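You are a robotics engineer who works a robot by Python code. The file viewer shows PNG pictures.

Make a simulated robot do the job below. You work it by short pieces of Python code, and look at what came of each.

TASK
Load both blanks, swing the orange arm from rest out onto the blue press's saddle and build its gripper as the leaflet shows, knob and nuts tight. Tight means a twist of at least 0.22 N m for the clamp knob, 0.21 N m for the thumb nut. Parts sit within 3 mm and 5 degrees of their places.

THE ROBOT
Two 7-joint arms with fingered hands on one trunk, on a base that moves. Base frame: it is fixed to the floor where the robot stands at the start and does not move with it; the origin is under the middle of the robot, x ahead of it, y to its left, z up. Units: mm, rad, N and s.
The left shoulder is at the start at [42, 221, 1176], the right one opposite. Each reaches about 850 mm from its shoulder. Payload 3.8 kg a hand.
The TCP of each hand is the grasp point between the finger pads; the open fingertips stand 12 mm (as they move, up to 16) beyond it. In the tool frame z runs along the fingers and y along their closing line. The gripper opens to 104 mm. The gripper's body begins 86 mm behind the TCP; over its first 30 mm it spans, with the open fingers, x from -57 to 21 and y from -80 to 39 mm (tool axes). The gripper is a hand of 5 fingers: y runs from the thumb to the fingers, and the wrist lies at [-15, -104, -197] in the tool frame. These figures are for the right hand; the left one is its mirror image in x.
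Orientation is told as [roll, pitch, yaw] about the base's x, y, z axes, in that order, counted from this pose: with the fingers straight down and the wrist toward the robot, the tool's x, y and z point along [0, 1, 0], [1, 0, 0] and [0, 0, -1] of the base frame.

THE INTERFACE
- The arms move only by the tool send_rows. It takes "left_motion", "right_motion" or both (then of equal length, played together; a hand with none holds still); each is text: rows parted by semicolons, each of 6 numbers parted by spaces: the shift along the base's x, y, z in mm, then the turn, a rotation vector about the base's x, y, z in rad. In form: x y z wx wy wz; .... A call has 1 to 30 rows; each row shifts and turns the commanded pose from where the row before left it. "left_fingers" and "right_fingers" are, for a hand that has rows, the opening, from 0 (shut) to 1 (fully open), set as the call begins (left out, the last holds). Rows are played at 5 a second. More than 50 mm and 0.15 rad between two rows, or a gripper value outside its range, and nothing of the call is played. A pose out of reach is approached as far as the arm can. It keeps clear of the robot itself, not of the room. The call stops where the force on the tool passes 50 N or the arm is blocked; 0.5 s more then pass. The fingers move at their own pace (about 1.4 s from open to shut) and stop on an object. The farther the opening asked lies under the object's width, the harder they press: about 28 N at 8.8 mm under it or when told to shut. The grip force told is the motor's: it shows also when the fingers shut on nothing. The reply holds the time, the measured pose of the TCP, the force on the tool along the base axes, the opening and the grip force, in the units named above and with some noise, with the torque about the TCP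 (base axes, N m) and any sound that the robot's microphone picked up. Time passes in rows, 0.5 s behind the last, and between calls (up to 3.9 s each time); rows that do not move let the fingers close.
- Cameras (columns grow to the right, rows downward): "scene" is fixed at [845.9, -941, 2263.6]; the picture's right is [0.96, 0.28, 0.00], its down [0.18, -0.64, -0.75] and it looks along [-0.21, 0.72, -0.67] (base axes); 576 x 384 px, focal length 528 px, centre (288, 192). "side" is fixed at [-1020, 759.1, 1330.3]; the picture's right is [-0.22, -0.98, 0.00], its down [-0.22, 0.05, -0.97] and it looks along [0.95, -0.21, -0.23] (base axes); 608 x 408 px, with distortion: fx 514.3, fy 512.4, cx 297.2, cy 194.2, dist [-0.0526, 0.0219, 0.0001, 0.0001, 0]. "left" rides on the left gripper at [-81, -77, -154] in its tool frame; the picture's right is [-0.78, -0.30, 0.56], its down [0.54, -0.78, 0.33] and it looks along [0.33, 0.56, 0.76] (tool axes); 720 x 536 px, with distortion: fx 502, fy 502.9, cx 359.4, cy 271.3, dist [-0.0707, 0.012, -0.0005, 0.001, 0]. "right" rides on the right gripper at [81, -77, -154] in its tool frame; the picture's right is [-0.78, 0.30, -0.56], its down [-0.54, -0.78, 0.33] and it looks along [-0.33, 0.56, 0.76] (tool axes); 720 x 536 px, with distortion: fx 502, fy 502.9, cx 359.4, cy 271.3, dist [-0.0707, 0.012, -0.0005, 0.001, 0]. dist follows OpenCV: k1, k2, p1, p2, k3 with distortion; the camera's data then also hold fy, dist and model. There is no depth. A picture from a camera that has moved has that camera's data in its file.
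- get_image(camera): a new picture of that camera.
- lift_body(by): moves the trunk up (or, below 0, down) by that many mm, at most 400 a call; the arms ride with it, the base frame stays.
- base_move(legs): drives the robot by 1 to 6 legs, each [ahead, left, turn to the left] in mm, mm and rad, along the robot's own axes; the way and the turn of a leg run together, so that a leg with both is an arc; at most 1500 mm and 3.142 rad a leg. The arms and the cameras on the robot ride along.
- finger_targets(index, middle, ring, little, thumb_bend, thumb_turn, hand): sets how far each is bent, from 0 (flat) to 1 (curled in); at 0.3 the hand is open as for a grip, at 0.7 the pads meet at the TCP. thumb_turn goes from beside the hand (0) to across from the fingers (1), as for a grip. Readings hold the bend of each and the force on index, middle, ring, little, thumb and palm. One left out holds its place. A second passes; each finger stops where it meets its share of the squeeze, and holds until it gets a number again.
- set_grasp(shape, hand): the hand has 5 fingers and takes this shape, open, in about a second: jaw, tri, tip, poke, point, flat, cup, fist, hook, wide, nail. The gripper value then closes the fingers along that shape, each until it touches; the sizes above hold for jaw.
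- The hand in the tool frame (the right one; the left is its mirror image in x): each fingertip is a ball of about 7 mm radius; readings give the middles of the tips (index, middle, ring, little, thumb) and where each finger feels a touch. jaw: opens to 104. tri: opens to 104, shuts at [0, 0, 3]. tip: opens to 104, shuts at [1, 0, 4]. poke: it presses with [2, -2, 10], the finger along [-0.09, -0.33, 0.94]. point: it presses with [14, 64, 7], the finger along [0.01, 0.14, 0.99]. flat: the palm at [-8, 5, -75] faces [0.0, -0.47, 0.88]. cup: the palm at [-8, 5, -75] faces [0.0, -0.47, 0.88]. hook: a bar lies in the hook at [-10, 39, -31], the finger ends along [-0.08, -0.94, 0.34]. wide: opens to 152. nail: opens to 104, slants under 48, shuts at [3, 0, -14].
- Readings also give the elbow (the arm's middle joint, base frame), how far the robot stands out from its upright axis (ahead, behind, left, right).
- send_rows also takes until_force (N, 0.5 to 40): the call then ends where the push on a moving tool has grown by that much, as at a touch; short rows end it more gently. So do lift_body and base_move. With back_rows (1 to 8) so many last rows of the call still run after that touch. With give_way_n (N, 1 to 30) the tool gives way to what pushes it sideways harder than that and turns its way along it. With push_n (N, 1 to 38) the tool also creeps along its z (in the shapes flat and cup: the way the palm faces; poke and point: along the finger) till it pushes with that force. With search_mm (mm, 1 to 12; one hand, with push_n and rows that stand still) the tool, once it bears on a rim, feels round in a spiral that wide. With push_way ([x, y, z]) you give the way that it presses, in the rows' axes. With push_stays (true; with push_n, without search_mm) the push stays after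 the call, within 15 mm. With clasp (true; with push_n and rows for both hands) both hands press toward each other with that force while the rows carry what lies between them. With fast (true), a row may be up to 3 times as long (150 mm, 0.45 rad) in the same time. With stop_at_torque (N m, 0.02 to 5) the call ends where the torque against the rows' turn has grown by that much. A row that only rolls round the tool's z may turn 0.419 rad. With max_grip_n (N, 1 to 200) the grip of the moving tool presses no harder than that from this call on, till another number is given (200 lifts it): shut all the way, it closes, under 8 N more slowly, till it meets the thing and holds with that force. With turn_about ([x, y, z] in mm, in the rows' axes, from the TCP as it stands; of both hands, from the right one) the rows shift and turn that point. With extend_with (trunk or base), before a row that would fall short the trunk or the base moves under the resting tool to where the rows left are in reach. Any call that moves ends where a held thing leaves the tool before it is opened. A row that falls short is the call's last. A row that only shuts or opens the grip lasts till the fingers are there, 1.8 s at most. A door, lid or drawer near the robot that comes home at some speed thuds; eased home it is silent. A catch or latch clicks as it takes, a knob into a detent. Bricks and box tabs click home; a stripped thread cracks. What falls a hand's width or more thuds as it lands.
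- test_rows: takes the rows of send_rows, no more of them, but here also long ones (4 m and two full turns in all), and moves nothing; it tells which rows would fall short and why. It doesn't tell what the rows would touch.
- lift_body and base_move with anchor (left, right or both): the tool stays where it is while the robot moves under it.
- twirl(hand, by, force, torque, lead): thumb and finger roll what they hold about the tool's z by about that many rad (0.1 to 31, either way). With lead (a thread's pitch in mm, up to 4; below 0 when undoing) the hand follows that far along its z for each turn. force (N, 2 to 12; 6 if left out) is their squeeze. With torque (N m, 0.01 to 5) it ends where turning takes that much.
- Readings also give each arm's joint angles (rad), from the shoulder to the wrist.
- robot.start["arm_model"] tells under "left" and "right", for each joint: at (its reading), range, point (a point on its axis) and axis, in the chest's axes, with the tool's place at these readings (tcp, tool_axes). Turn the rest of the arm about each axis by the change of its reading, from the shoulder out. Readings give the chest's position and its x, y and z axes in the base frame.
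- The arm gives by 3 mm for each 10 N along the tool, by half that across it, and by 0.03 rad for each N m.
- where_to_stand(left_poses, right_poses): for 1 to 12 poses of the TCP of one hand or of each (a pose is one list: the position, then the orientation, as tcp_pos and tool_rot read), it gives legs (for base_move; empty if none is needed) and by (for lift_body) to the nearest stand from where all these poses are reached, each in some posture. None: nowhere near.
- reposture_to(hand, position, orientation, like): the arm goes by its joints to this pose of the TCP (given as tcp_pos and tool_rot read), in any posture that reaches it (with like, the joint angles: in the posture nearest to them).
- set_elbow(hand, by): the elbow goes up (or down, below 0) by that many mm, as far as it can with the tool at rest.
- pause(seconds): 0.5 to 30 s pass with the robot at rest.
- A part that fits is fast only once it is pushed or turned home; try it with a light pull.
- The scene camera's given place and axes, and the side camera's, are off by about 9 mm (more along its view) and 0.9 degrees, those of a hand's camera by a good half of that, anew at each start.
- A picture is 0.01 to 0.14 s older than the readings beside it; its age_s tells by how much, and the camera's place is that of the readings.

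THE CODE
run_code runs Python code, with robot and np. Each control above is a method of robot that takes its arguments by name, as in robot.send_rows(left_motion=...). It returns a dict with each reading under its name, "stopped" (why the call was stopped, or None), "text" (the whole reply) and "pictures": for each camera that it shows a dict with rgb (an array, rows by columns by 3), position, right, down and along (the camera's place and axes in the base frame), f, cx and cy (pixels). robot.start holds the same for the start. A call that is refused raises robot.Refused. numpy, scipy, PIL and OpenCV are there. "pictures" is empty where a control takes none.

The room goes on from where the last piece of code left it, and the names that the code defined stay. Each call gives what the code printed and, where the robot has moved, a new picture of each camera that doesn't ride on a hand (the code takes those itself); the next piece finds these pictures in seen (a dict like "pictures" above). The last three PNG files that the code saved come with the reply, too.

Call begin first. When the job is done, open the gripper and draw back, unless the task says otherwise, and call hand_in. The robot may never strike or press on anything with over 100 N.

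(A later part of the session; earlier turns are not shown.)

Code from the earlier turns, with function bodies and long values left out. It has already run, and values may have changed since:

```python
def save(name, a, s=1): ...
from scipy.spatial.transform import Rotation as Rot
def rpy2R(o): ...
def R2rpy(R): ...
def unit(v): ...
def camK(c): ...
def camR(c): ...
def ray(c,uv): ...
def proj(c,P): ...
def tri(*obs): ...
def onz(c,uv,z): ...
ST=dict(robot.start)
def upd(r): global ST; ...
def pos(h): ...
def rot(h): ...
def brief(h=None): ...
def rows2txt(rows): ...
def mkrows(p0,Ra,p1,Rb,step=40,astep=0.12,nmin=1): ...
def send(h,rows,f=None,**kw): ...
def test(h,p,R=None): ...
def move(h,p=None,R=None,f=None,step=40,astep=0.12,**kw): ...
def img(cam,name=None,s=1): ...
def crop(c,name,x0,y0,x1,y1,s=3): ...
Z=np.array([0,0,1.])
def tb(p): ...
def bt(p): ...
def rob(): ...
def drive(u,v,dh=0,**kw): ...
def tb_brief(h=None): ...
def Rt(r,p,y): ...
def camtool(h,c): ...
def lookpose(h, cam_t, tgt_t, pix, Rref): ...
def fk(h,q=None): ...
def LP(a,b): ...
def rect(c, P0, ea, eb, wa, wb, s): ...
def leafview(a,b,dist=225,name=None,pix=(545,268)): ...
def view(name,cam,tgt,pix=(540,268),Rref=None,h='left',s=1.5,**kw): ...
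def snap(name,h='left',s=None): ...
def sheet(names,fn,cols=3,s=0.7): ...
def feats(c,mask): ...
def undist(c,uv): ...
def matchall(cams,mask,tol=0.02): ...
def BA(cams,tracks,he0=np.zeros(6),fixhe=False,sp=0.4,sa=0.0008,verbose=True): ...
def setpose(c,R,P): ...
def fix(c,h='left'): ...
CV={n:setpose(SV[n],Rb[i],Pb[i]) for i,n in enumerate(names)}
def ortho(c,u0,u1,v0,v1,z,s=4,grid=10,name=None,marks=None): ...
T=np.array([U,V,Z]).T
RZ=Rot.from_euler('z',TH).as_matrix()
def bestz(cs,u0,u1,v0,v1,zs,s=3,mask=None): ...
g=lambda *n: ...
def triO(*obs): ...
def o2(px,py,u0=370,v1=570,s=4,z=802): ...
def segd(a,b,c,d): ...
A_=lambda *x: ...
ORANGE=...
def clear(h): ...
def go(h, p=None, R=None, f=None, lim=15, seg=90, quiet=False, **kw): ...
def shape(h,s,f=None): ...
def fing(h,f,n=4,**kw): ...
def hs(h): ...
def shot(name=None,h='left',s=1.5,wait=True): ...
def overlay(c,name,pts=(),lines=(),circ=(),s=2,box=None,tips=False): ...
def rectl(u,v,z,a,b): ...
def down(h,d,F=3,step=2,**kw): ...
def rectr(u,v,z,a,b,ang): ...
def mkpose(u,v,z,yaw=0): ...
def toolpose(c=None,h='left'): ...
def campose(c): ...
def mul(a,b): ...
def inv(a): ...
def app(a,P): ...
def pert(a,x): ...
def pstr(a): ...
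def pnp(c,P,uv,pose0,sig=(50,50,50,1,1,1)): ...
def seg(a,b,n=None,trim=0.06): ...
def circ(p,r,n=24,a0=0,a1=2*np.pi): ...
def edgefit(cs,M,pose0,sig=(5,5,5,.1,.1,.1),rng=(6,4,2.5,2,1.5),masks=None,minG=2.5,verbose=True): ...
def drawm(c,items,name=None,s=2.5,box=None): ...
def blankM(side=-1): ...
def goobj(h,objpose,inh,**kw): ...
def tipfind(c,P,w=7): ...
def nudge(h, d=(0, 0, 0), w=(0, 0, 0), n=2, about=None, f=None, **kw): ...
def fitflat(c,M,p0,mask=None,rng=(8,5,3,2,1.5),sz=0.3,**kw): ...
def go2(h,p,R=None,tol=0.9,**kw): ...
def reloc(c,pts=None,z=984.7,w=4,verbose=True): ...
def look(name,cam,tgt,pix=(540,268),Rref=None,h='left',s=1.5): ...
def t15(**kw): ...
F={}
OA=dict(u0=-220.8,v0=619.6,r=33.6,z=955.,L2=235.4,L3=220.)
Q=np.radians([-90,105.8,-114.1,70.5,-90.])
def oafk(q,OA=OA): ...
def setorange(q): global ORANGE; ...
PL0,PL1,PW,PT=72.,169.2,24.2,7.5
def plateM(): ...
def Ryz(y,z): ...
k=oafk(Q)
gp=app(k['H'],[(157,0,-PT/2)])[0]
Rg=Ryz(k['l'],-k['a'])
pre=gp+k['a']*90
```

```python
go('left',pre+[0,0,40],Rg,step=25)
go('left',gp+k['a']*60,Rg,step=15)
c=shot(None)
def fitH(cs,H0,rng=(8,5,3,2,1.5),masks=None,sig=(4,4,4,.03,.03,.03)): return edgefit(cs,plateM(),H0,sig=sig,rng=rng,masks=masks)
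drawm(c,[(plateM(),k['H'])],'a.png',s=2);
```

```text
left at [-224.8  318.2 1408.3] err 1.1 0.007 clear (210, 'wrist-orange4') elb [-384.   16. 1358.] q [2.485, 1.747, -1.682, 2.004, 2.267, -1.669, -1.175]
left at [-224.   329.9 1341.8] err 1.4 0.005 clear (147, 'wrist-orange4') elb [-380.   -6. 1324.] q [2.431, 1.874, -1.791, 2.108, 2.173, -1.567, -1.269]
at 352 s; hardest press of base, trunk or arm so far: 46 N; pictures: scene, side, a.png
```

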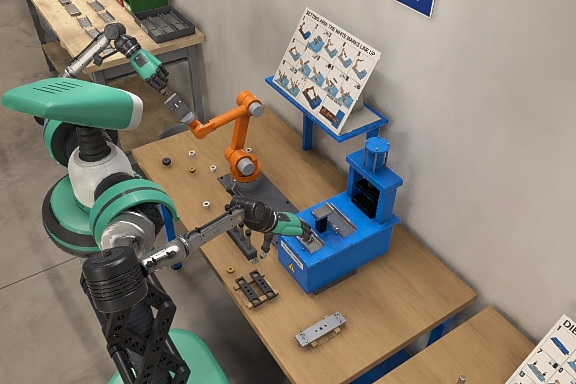

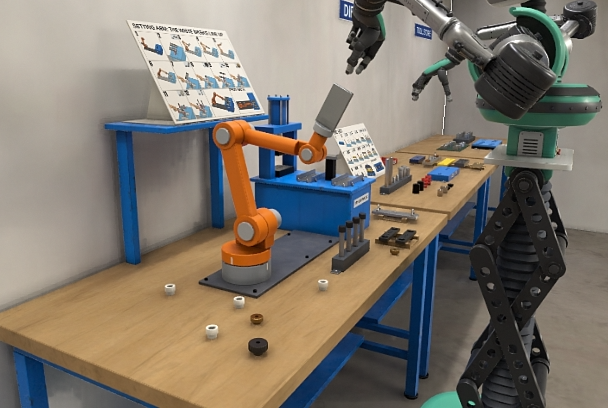

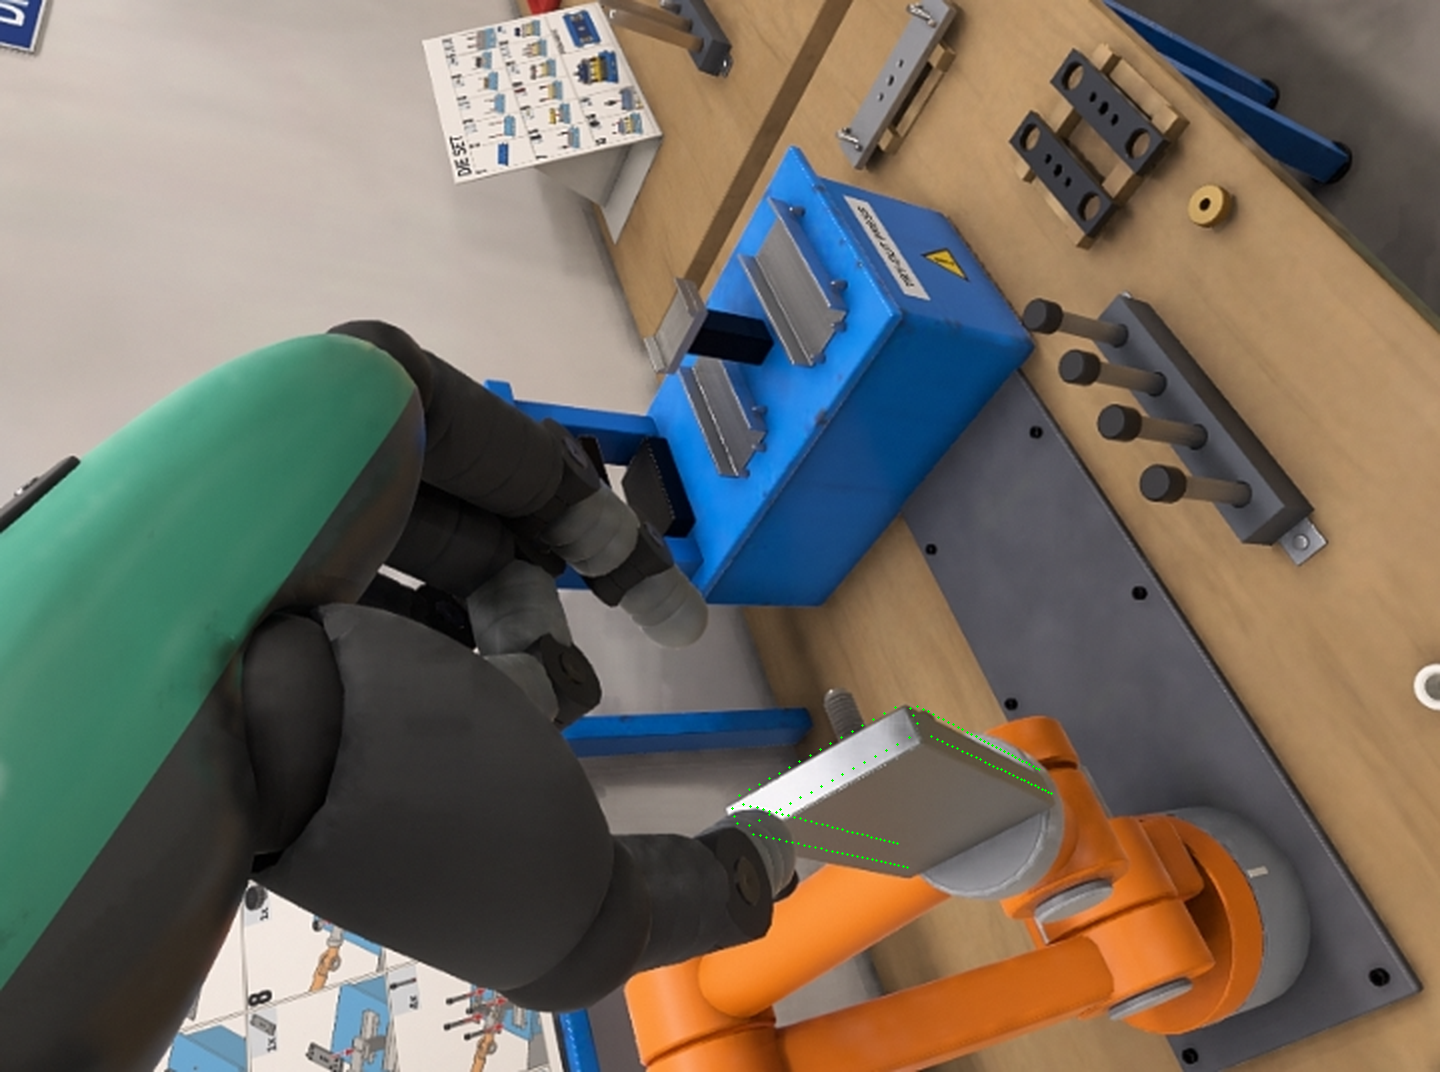

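```python
CV['o5']=c
H=fitH([CV['o3'],CV['o4'],CV['v1'],c],pert(k['H'],np.r_[-1.5,0,0,0,0,0]),rng=(4,3,2,1.5))
print(app(H,[(PL1,PW,0),(PL1,-PW,0),(141,0,0)]))
gp=app(H,[(162,0,-PT/2)])[0]
go2('left',gp+k['a']*25,Rg,step=10)
r=move('left',bt(gp),step=4,until_force=3); hs('left')
fing('left',0.0,6,max_grip_n=200) if False else fing('left',0.02,6,max_grip_n=25); hs('left'); print(ST['left_fingertips'])
def arc(h,cen,axis,ang,n,**kw):
    # turn the tool about an axis (table frame) through cen
    r=send(h,[np.r_[0,0,0,bt(unit(axis))*ang/n]]*n,turn_about=[float(x) for x in bt(cen)-pos(h)],**kw); hs(h); return r
cen=np.array([OA['u0'],OA['v0'],1290])
for i in range(4):
    r=arc('left',cen,Z,np.radians(3),4,until_force=20)
    if r['stopped']: break
print(ST['left_fingertips'])
c=shot('a')
```

```text
fit pos [-222.92  431.99 1150.71] rpy(deg) [-89.86 -62.04 -89.41] n 341 / 632 med 0.42
[[-221.82   331.288 1288.81 ]
 [-222.38   374.035 1311.503]
 [-222.237  365.883 1275.248]]
left at [-226.2  344.1 1317.7] clear (120, 'wrist-orange4') q [2.382, 1.887, -1.84, 2.108, 2.135, -1.494, -1.337]
left p [-227.1  356.6 1292.7] F [ 0.2 -0.6  0.1] M [-0.01  0.04  0.03] w 37.1 g 0.1 ff [0.0, 0.1, 0.0, 0.1, 0.0, 0.0] stop None
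left p [-226.   358.2 1293.8] F [1.2 2.7 2. ] M [ 0.04 -0.1   0.12] w 6.4 g 13.7 ff [13.2, 0.1, 0.0, 0.1, 12.3, 0.1] stop None
[[-7.4, 9.1, 3.2], [7.7, -2.3, -57.7], [24.8, -5.3, -65.4], [37.4, -3.8, -70.0], [-2.5, -11.4, 1.8]]
left p [-215.3  356.9 1292.8] F [-4.7  1.2  4.9] M [-0.02 -0.03  0.01] w 6.5 g 13.4 ff [10.6, 0.0, 0.0, 0.1, 14.4, 0.1] stop None
left p [-202.2  356.7 1293.2] F [-4.4  0.5 -1. ] M [-0.02  0.04 -0.05] w 6.6 g 13.9 ff [7.9, 0.0, 0.0, 0.0, 12.3, 0.0] stop None
left p [-189.7  357.2 1292.4] F [-4.8  0.2 -0.8] M [ 0.03 -0.   -0.02] w 6.1 g 13.4 ff [10.3, 0.0, 0.0, 0.0, 14.6, 0.0] stop None
left p [-174.8  360.6 1291.7] F [-3.9 -0.4  2.9] M [0.   0.03 0.  ] w 6.1 g 13.4 ff [8.6, 0.0, 0.0, 0.0, 12.7, 0.0] stop None
[[-1.6, 6.5, 3.8], [7.7, -2.3, -57.7], [24.9, -4.0, -66.2], [36.8, -5.3, -70.7], [-1.7, -11.7, 2.5]]
at 364 s; hardest press of base, trunk or arm so far: 46 N; pictures: scene, side, a.png
```

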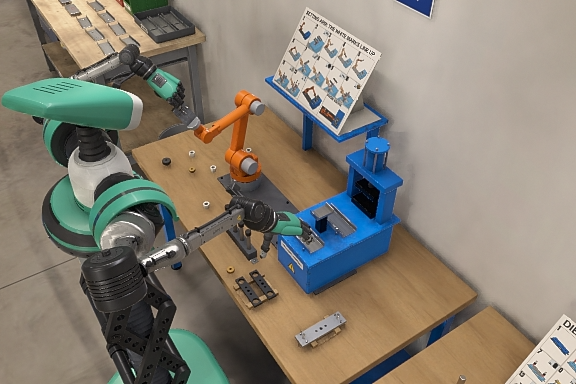

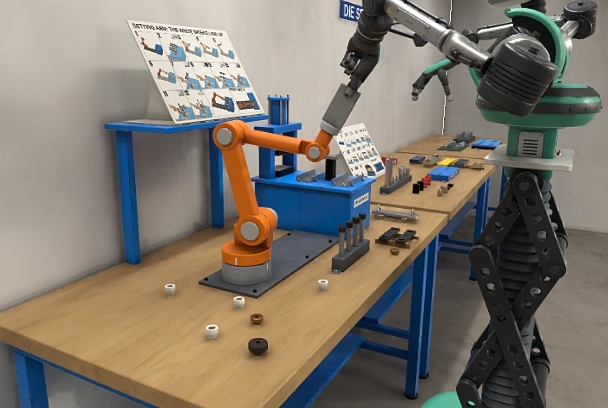

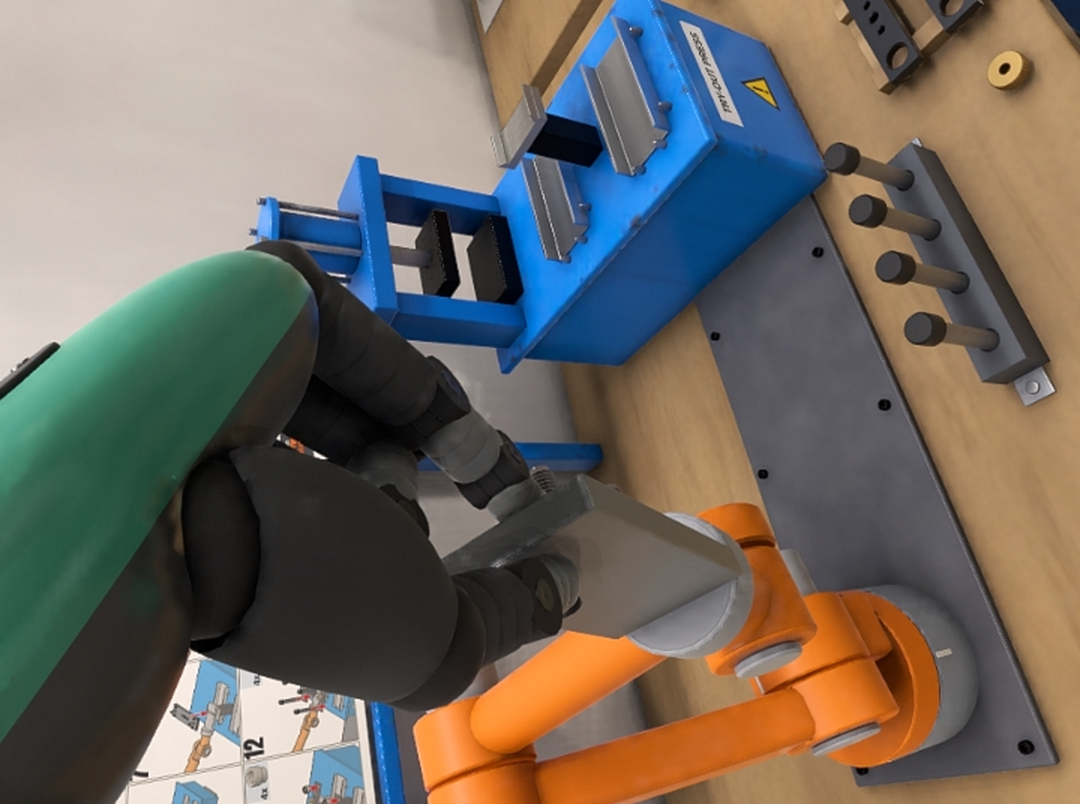

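```python
for i in range(6):
    r=arc('left',cen,Z,np.radians(12.3),8,until_force=15)
    p=tb(pos('left'))-cen; print(' ang',np.degrees(np.arctan2(p[1],p[0])).round(2),'rad',np.hypot(*p[:2]).round(1),ST['left_joint angles'],tb(ST['left_elbow']).round())
    if r['stopped']: break
c=shot(None)
q=Q.copy(); q[0]=np.arctan2(p[1],p[0])+4.5/260
drawm(c,[(plateM(),oafk(q)['H'])],'a.png',s=2);
```

```text
left p [-121.6  376.5 1291.7] F [-4.5  0.6  2.7] M [-0.   -0.01  0.01] w 6.8 g 14.2 ff [9.7, 0.0, 0.1, 0.1, 14.3, 0.0] stop None
 ang -67.81 rad 262.6 [2.327, 1.712, -1.913, 2.452, 1.663, -1.124, -0.51] [-383.   26. 1356.]
left p [ -74.2  404.1 1291.6] F [-6.3  1.3  1.7] M [ 0.02 -0.01  0.09] w 5.5 g 13.1 ff [12.5, 0.0, 0.0, 0.0, 17.4, 0.0] stop None
 ang -55.78 rad 260.6 [2.278, 1.401, -1.906, 2.454, 1.396, -1.107, 0.049] [-375.   91. 1417.]
left p [ -29.4  437.9 1291. ] F [-4.8 -1.2 -0.3] M [-0.02  0.02 -0.01] w 6.1 g 12.9 ff [8.7, 0.0, 0.0, 0.0, 13.1, 0.0] stop None
 ang -43.51 rad 263.9 [2.279, 1.056, -1.939, 2.327, 1.269, -1.175, 0.476] [-332.  161. 1473.]
left p [   5.5  483.7 1291.1] F [-4.8 -3.1  0.6] M [ 0.03 -0.01 -0.02] w 6.2 g 14.8 ff [11.4, 0.0, 0.0, 0.0, 15.0, 0.1] stop None
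 ang -30.98 rad 263.9 [2.218, 0.759, -1.936, 2.105, 1.227, -1.272, 0.738] [-271.  220. 1507.]
left p [  29.6  533.5 1290.8] F [-4.6 -3.3  1. ] M [ 0.03  0.03 -0.03] w 5.3 g 10.3 ff [5.4, 0.0, 0.0, 0.0, 10.0, 0.0] stop None
 ang -18.97 rad 264.8 [2.143, 0.52, -1.927, 1.817, 1.236, -1.368, 0.864] [-211.  259. 1511.]
left p [  41.5  588.2 1290.8] F [-4.2 -4.   0.3] M [0.01 0.01 0.01] w 6.3 g 13.4 ff [8.7, 0.0, 0.0, 0.0, 13.1, 0.0] stop None
 ang -6.83 rad 264.2 [2.065, 0.295, -1.939, 1.442, 1.274, -1.438, 0.895] [-151.  288. 1500.]
at 381 s; hardest press of base, trunk or arm so far: 46 N; pictures: scene, side, a.png
```

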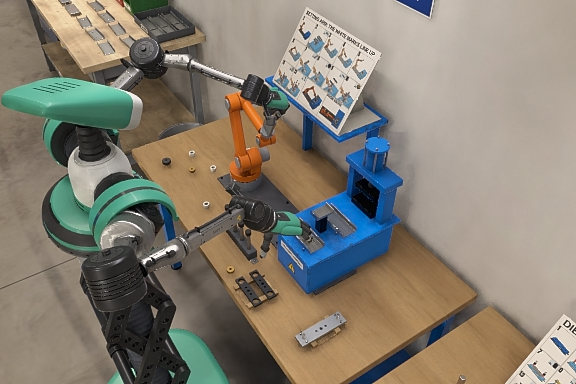

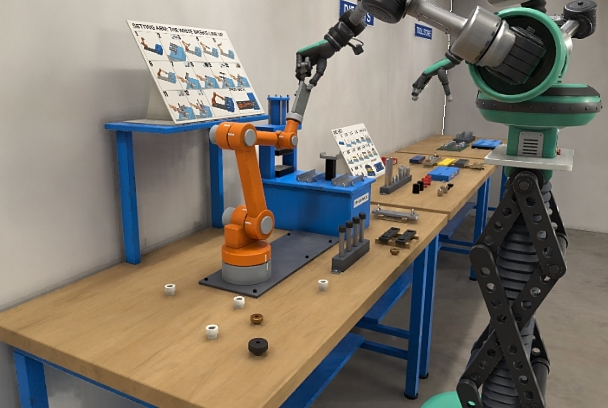

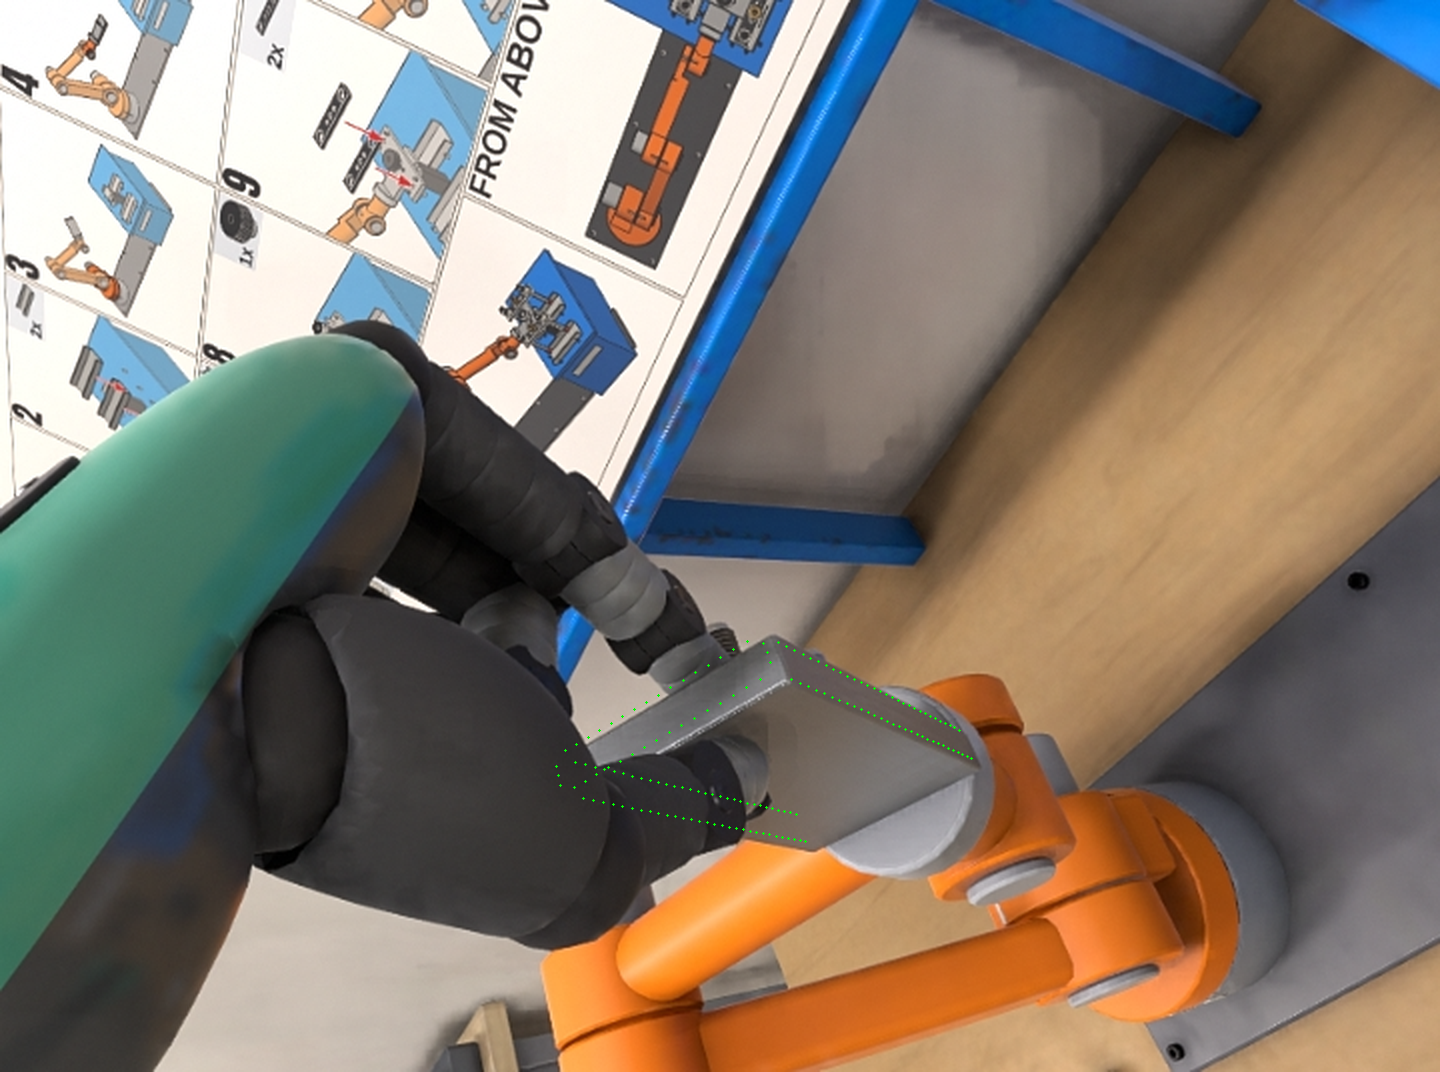

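```python
for i in range(3):
    r=arc('left',cen,Z,np.radians(2.1),4,until_force=15)
    p=tb(pos('left'))-cen; print(' ang',np.degrees(np.arctan2(p[1],p[0])).round(2),'rad',np.hypot(*p[:2]).round(1), 'sound' in r['text'] or 'click' in r['text'])
fing('left',0.35,5); hs('left')
Q[0]=0; k=oafk(Q); setorange(Q)
go('left',tb(pos('left'))+k['a']*60,step=15)
c1=shot(None)
go('left',[-60,500,1400],Rt(0.0,0.1,0.0),step=25)
c2=shot('b')
save('a.png',np.hstack([drawm(c,[(plateM(),k['H'])],s=2,box=(300,200,720,536)) for c in (c1,c2)]))
```

```text
left p [  41.8  598.7 1291. ] F [-5.8 -5.1 -0.2] M [ 0.09  0.01 -0.02] w 6.3 g 14.0 ff [9.2, 0.0, 0.0, 0.0, 13.6, 0.1] stop None
 ang -4.56 rad 263.5 False
left p [  44.   607.9 1290.5] F [-4.6 -4.4  0.4] M [ 0.04  0.02 -0.04] w 6.4 g 13.7 ff [9.6, 0.0, 0.1, 0.1, 13.5, 0.1] stop None
 ang -2.54 rad 265.1 False
left p [  43.6  616.4 1291.6] F [-4.9 -7.3 -0.2] M [-0.01  0.   -0.02] w 7.0 g 14.3 ff [7.9, 0.0, 0.0, 0.0, 15.2, 0.0] stop None
 ang -0.69 rad 264.4 False
left p [  45.7  618.1 1290.4] F [0.6 0.4 0.2] M [-0.01  0.02 -0.03] w 34.1 g 0.0 ff [0.0, 0.0, 0.0, 0.0, 0.1, 0.1] stop None
left at [  76.   620.9 1345.2] err 4.0 0.002 clear (153, 'wrist-orange4') elb [ -80.  292. 1496.] q [2.044, 0.052, -1.873, 1.002, 1.328, -1.534, 0.754]
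left at [ -59.9  498.8 1399. ] err 1.6 0.006 clear (264, 'wrist-orange4') elb [-296.  199. 1494.] q [2.189, 0.876, -1.665, 1.716, 1.611, -1.524, 0.826]
at 393 s; hardest press of base, trunk or arm so far: 46 N; pictures: scene, side, b.png, a.png
```

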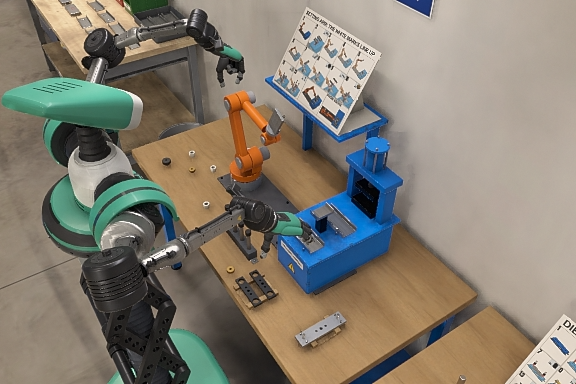

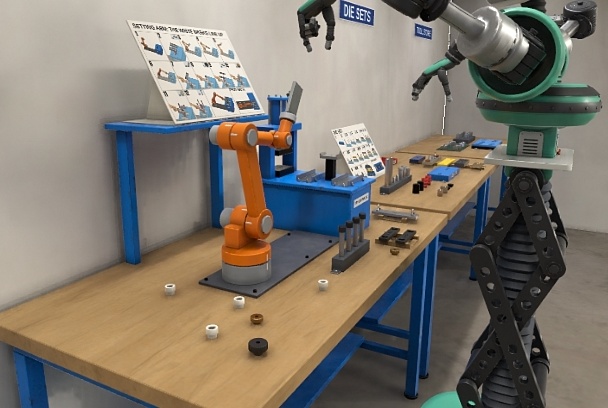

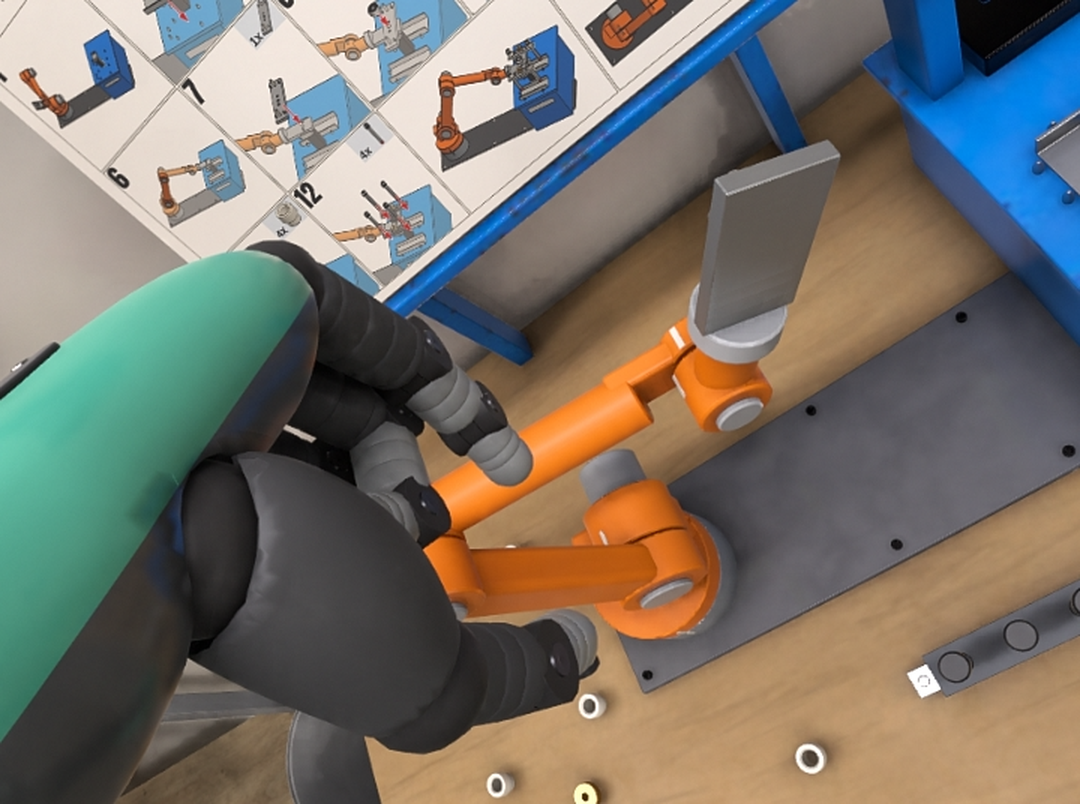

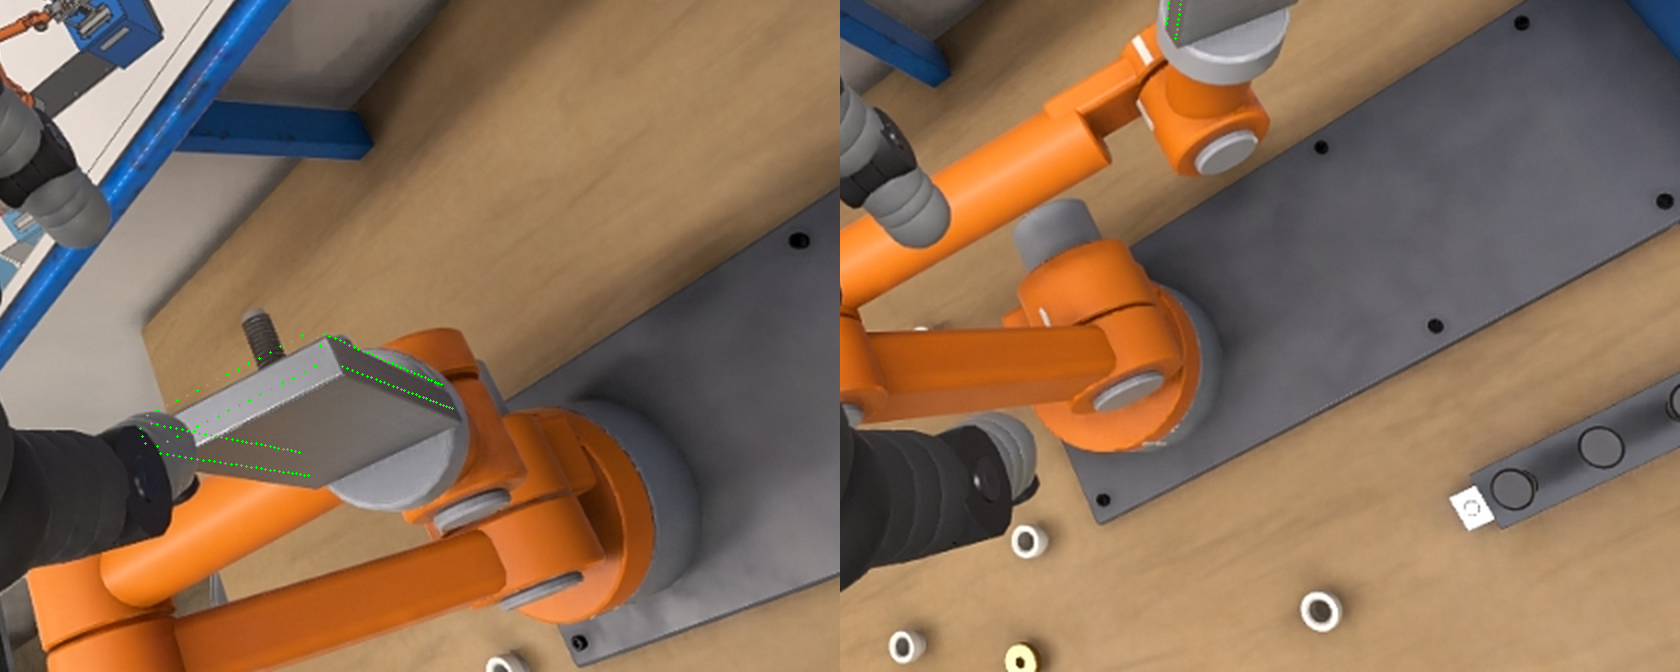

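```python
H=fitH([c1,c2],pert(k['H'],np.r_[2,-1.5,0,0,0,0]),rng=(6,4,3,2,1.5))
print(app(H,[(PL1,PW,0),(PL1,-PW,0),(141,0,0)]))
go('left',[-200,400,1300],Rt(0,-0.1,0.2),step=30)
c=look('o6',[-220,300,1230],[-221,590,950],pix=(545,268),Rref=Rt(0,-0.3,0.3),s=None)
a=rect(c,[-260,555,900],[1,0,0],[0,0,-1],80,80,9)
save('a.png',c['rgb'],1.5); save('b.png',a)
```

```text
fit pos [ -34.28  618.55 1148.94] rpy(deg) [-89.4  -61.6   -0.95] n 146 / 316 med 0.24
[[  67.478  617.126 1286.264]
 [  24.903  617.321 1309.283]
 [  32.78   617.445 1272.968]]
left at [-201.3  401.3 1300. ] err 1.8 0.008 clear (292, 'wrist-orange2') elb [-382.   33. 1372.] q [2.15, 1.653, -1.721, 2.37, 1.251, -1.436, 0.901]
o6 tcp [-294.  418. 1100.] [-0.193 -0.352  0.19 ]
left at [-294.4  417.6 1098.7] err 1.7 0.006 clear (210, 'wrist-orange2') elb [-359.  -73. 1309.] q [1.97, 2.054, -2.278, 2.187, 0.735, -0.447, 0.784]
at 401 s; hardest press of base, trunk or arm so far: 46 N; pictures: scene, side, a.png, b.png
```

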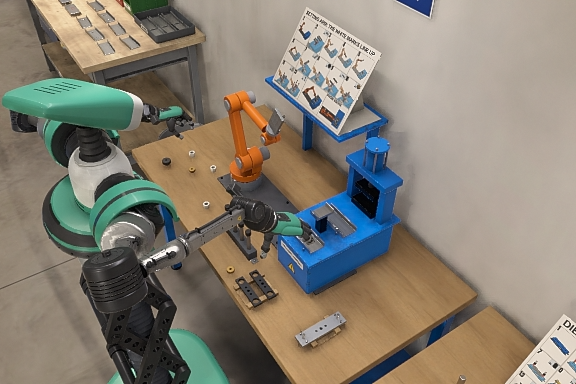

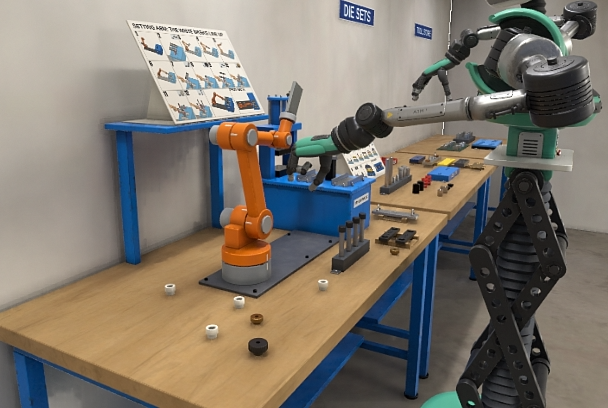

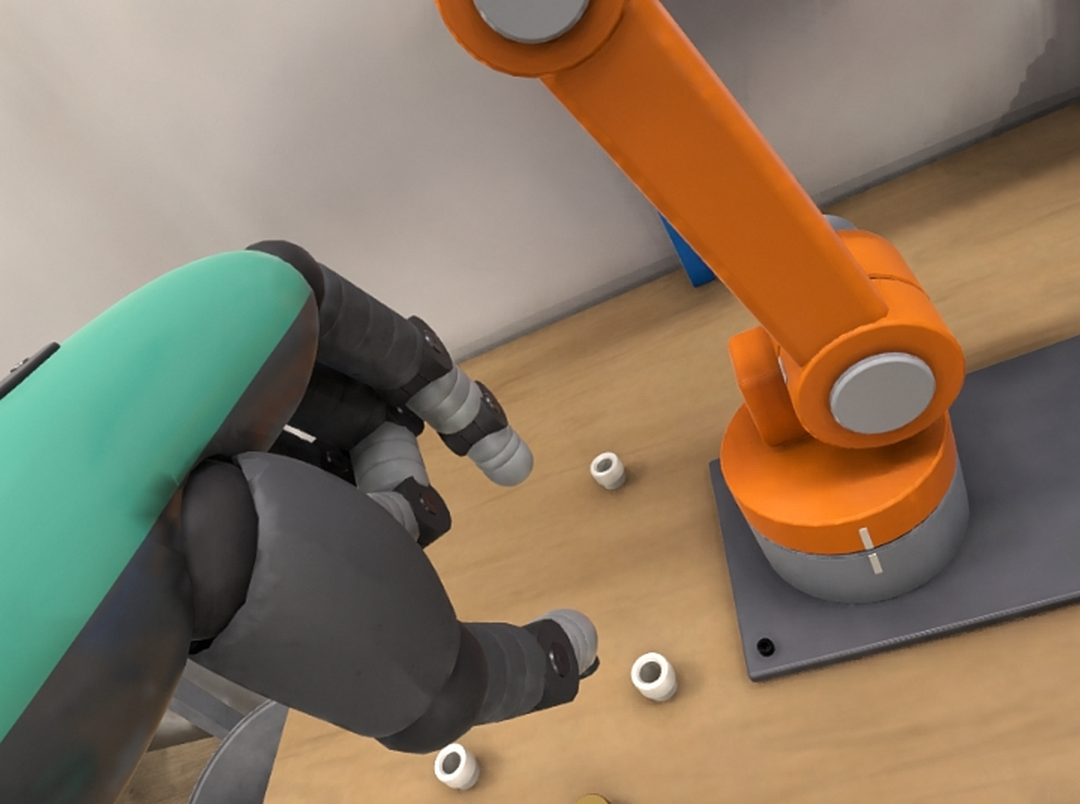

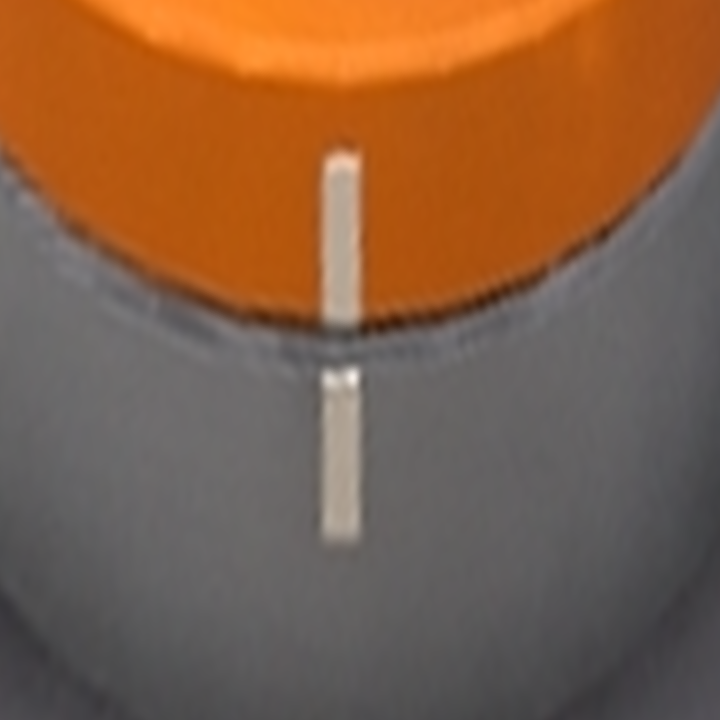

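```python
OA['u0']=-221.4
def qfromH(H):
    W=H[1]; a=H[0][:,0]; S=np.array([OA['u0']+OA['r'],OA['z']]); d=W[[0,2]]-S; L=np.linalg.norm(d)
    e=-np.arccos((L*L-OA['L2']**2-OA['L3']**2)/(2*OA['L2']*OA['L3'])); s=np.arctan2(d[1],d[0])+np.arccos((L*L+OA['L2']**2-OA['L3']**2)/(2*L*OA['L2']))
    el=np.arctan2(a[2],a[0]); l=np.array([0,1.,0]); n=np.cross(a,l); y=H[0][:,1]
    return np.array([np.arctan2(W[1]-OA['v0'],W[0]-OA['u0']),s,e,el-s-e,np.arctan2(y@n,y@l)])
print(np.degrees(qfromH(H)))
Q=qfromH(H); Q[0]=0; k=oafk(Q); a=k['a']; setorange(Q)
gp=app(H,[(158,0,-PT/2)])[0]; Rg=Ryz(np.cross(k['l'],a),-a); print(gp,tb(Rg.T),R2rpy(RZ.T@Rg))
go('left',[-200,430,1380],Rt(0,-0.1,0),step=30)
drive(90,50); fing('left',0.68)
print(test('left',bt(gp+a*80),Rg))
```

```text
[  -0.321  105.789 -114.305   70.119  -90.231]
[  40.837  613.561 1287.903] [[-0.     1.     0.   ]
 [ 0.88  -0.    -0.476]
 [-0.476  0.    -0.88 ]] [ 0.     0.496 -1.571]
left at [-197.4  426.6 1380.5] err 4.4 0.004 clear (335, 'wrist-orange2') elb [-380.   70. 1404.] q [2.154, 1.487, -1.543, 2.112, 1.492, -1.463, 0.623]
drive (array([89.609, 49.523]), np.float64(0.0006613311487756457)) None
left hand would fall short: row 6 (row 6: the arm is stretched; short by 20.0 mm and 0.087 rad; no clear posture reaches the last pose from here; it does with the base 100.0 mm ahead and 0.0 to the left; it does with the tool turned by [0.349, -0.297, -0.244] rad about the base axes; with extend_with the robot looks for a place from which the rows are in reach)
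left fingertips at the last pose, as now bent (base frame): [[489.0, 387.0, 1335.0], [482.0, 404.0, 1402.0], [494.0, 416.0, 1411.0], [503.0, 422.0, 1417.0], [433.0, 436.0, 1377.0]]
at 408 s; hardest press of base, trunk or arm so far: 46 N; pictures: scene, side
```

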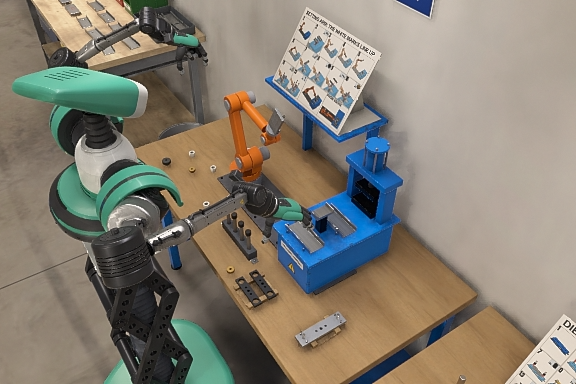

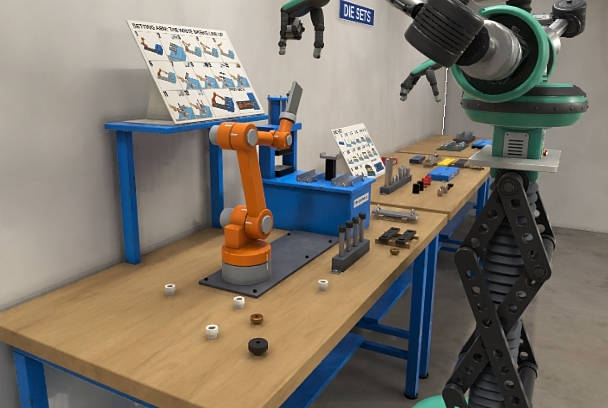

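```python
drive(170,70)
def Rroll(phi):
    y=Rot.from_rotvec(a*phi).as_matrix()@np.cross(k['l'],a); return Ryz(y,[-0.3,0.4,-0.87])
Rg=Rroll(0); print(tb(Rg.T))
print(test('left',bt(gp+a*70),Rg))
go('left',[0,560,1400],Rt(0.2,0.1,-0.9),step=25)
go('left',gp+a*60,Rg,step=25)
c=shot(None); CV['o7']=c
H=fitH([c],H,rng=(5,3,2,1.5),sig=(1.5,1.5,1.5,.005,.005,.005))
drawm(c,[(plateM(),H)],'a.png',s=1.7);
```

```text
drive (array([168.424,  70.023]), np.float64(0.00566133114877565)) None
[[ 0.192  0.915  0.355]
 [ 0.88  -0.    -0.476]
 [-0.435  0.403 -0.805]]
every row is in reach
left fingertips at the last pose, as now bent (base frame): [[483.0, 394.0, 1326.0], [462.0, 396.0, 1392.0], [473.0, 402.0, 1406.0], [481.0, 405.0, 1416.0], [427.0, 443.0, 1367.0]]
left at [   1.2  558.5 1400.7] err 2.0 0.008 clear (225, 'wrist-orange4') elb [-255.  268. 1467.] q [2.033, 0.874, -1.497, 1.637, 1.789, -1.4, -0.15]
left at [  70.2  614.1 1341.2] err 1.1 0.008 clear (147, 'wrist-orange4') elb [-168.  332. 1476.] q [1.951, 0.511, -1.587, 1.396, 1.724, -1.443, -0.899]
fit pos [ -35.11  614.76 1153.68] rpy(deg) [-88.5  -61.39  -1.6 ] n 111 / 158 med 0.26
at 417 s; hardest press of base, trunk or arm so far: 46 N; pictures: scene, side, a.png
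```

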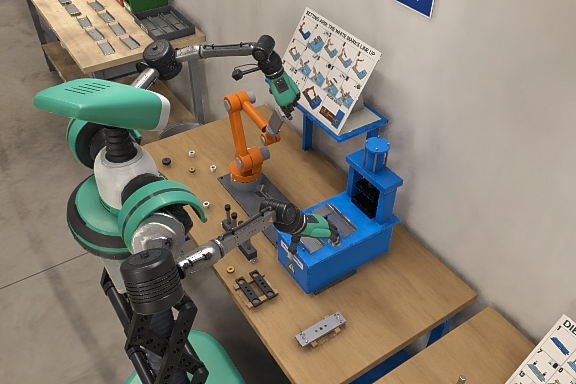

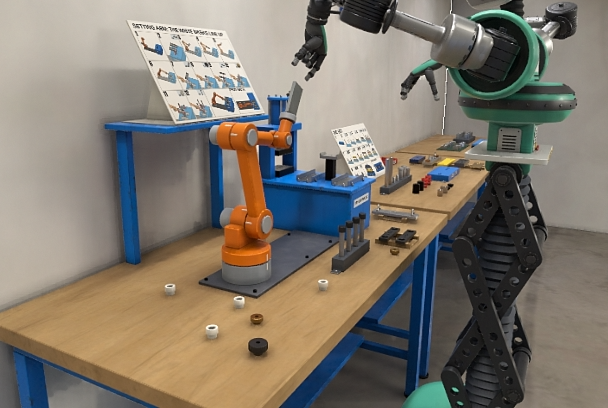

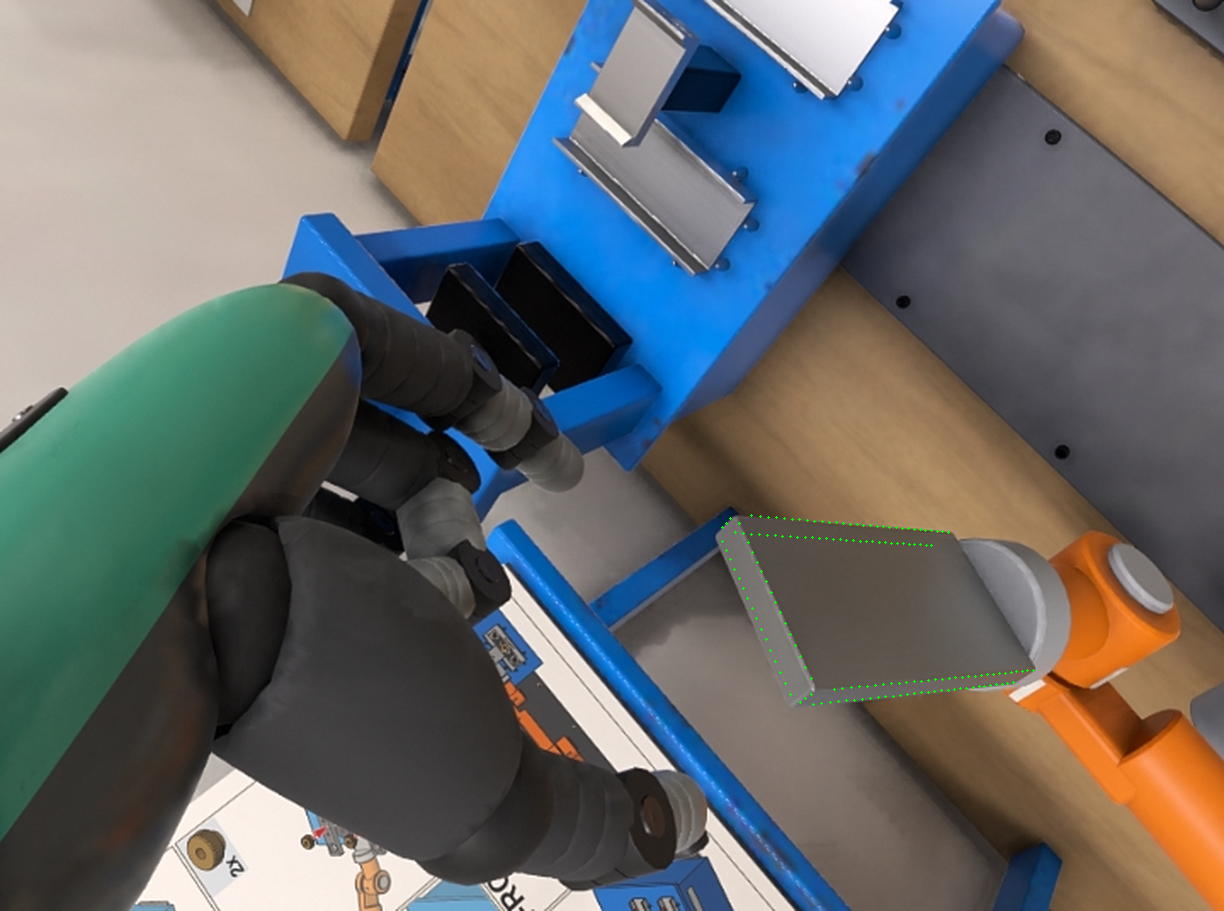

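```python
SADF=1058.5
def pressM():
    m=[seg((183.5,500,974.5),(183.5,790,974.5),60),seg((402,500,974.5),(402,790,974.5),60),seg((188,496,974.5),(398,496,974.5),50)]
    return np.vstack(m)
I0=(np.eye(3),np.zeros(3))
B1=mkpose(291.2,554.3,974.5,0.006);B2=mkpose(293.4,685,974.5,0.011)
a1=drawm(c,[(pressM(),I0),(blankM(),B1),(blankM(),B2)],s=5,box=(290,0,590,200)); save('a.png',a1)
H=fitH([c1,c2,c],k['H'],rng=(6,4,3,2,1.5))
print(app(H,[(PL1,PW,0),(PL1,-PW,0),(141,0,0)]))
save('b.png',np.hstack([drawm(c,[(plateM(),H)],s=4,box=(400,270,640,440)),drawm(c2,[(plateM(),H)],s=4,box=(420,80,620,250))]))
```

```text
fit pos [ -35.39  616.61 1150.92] rpy(deg) [-89.16 -61.29  -0.24] n 251 / 474 med 0.36
[[  67.106  616.525 1287.697]
 [  24.658  615.995 1310.943]
 [  32.336  616.318 1274.587]]
at 417 s; hardest press of base, trunk or arm so far: 46 N; pictures: a.png, b.png
```

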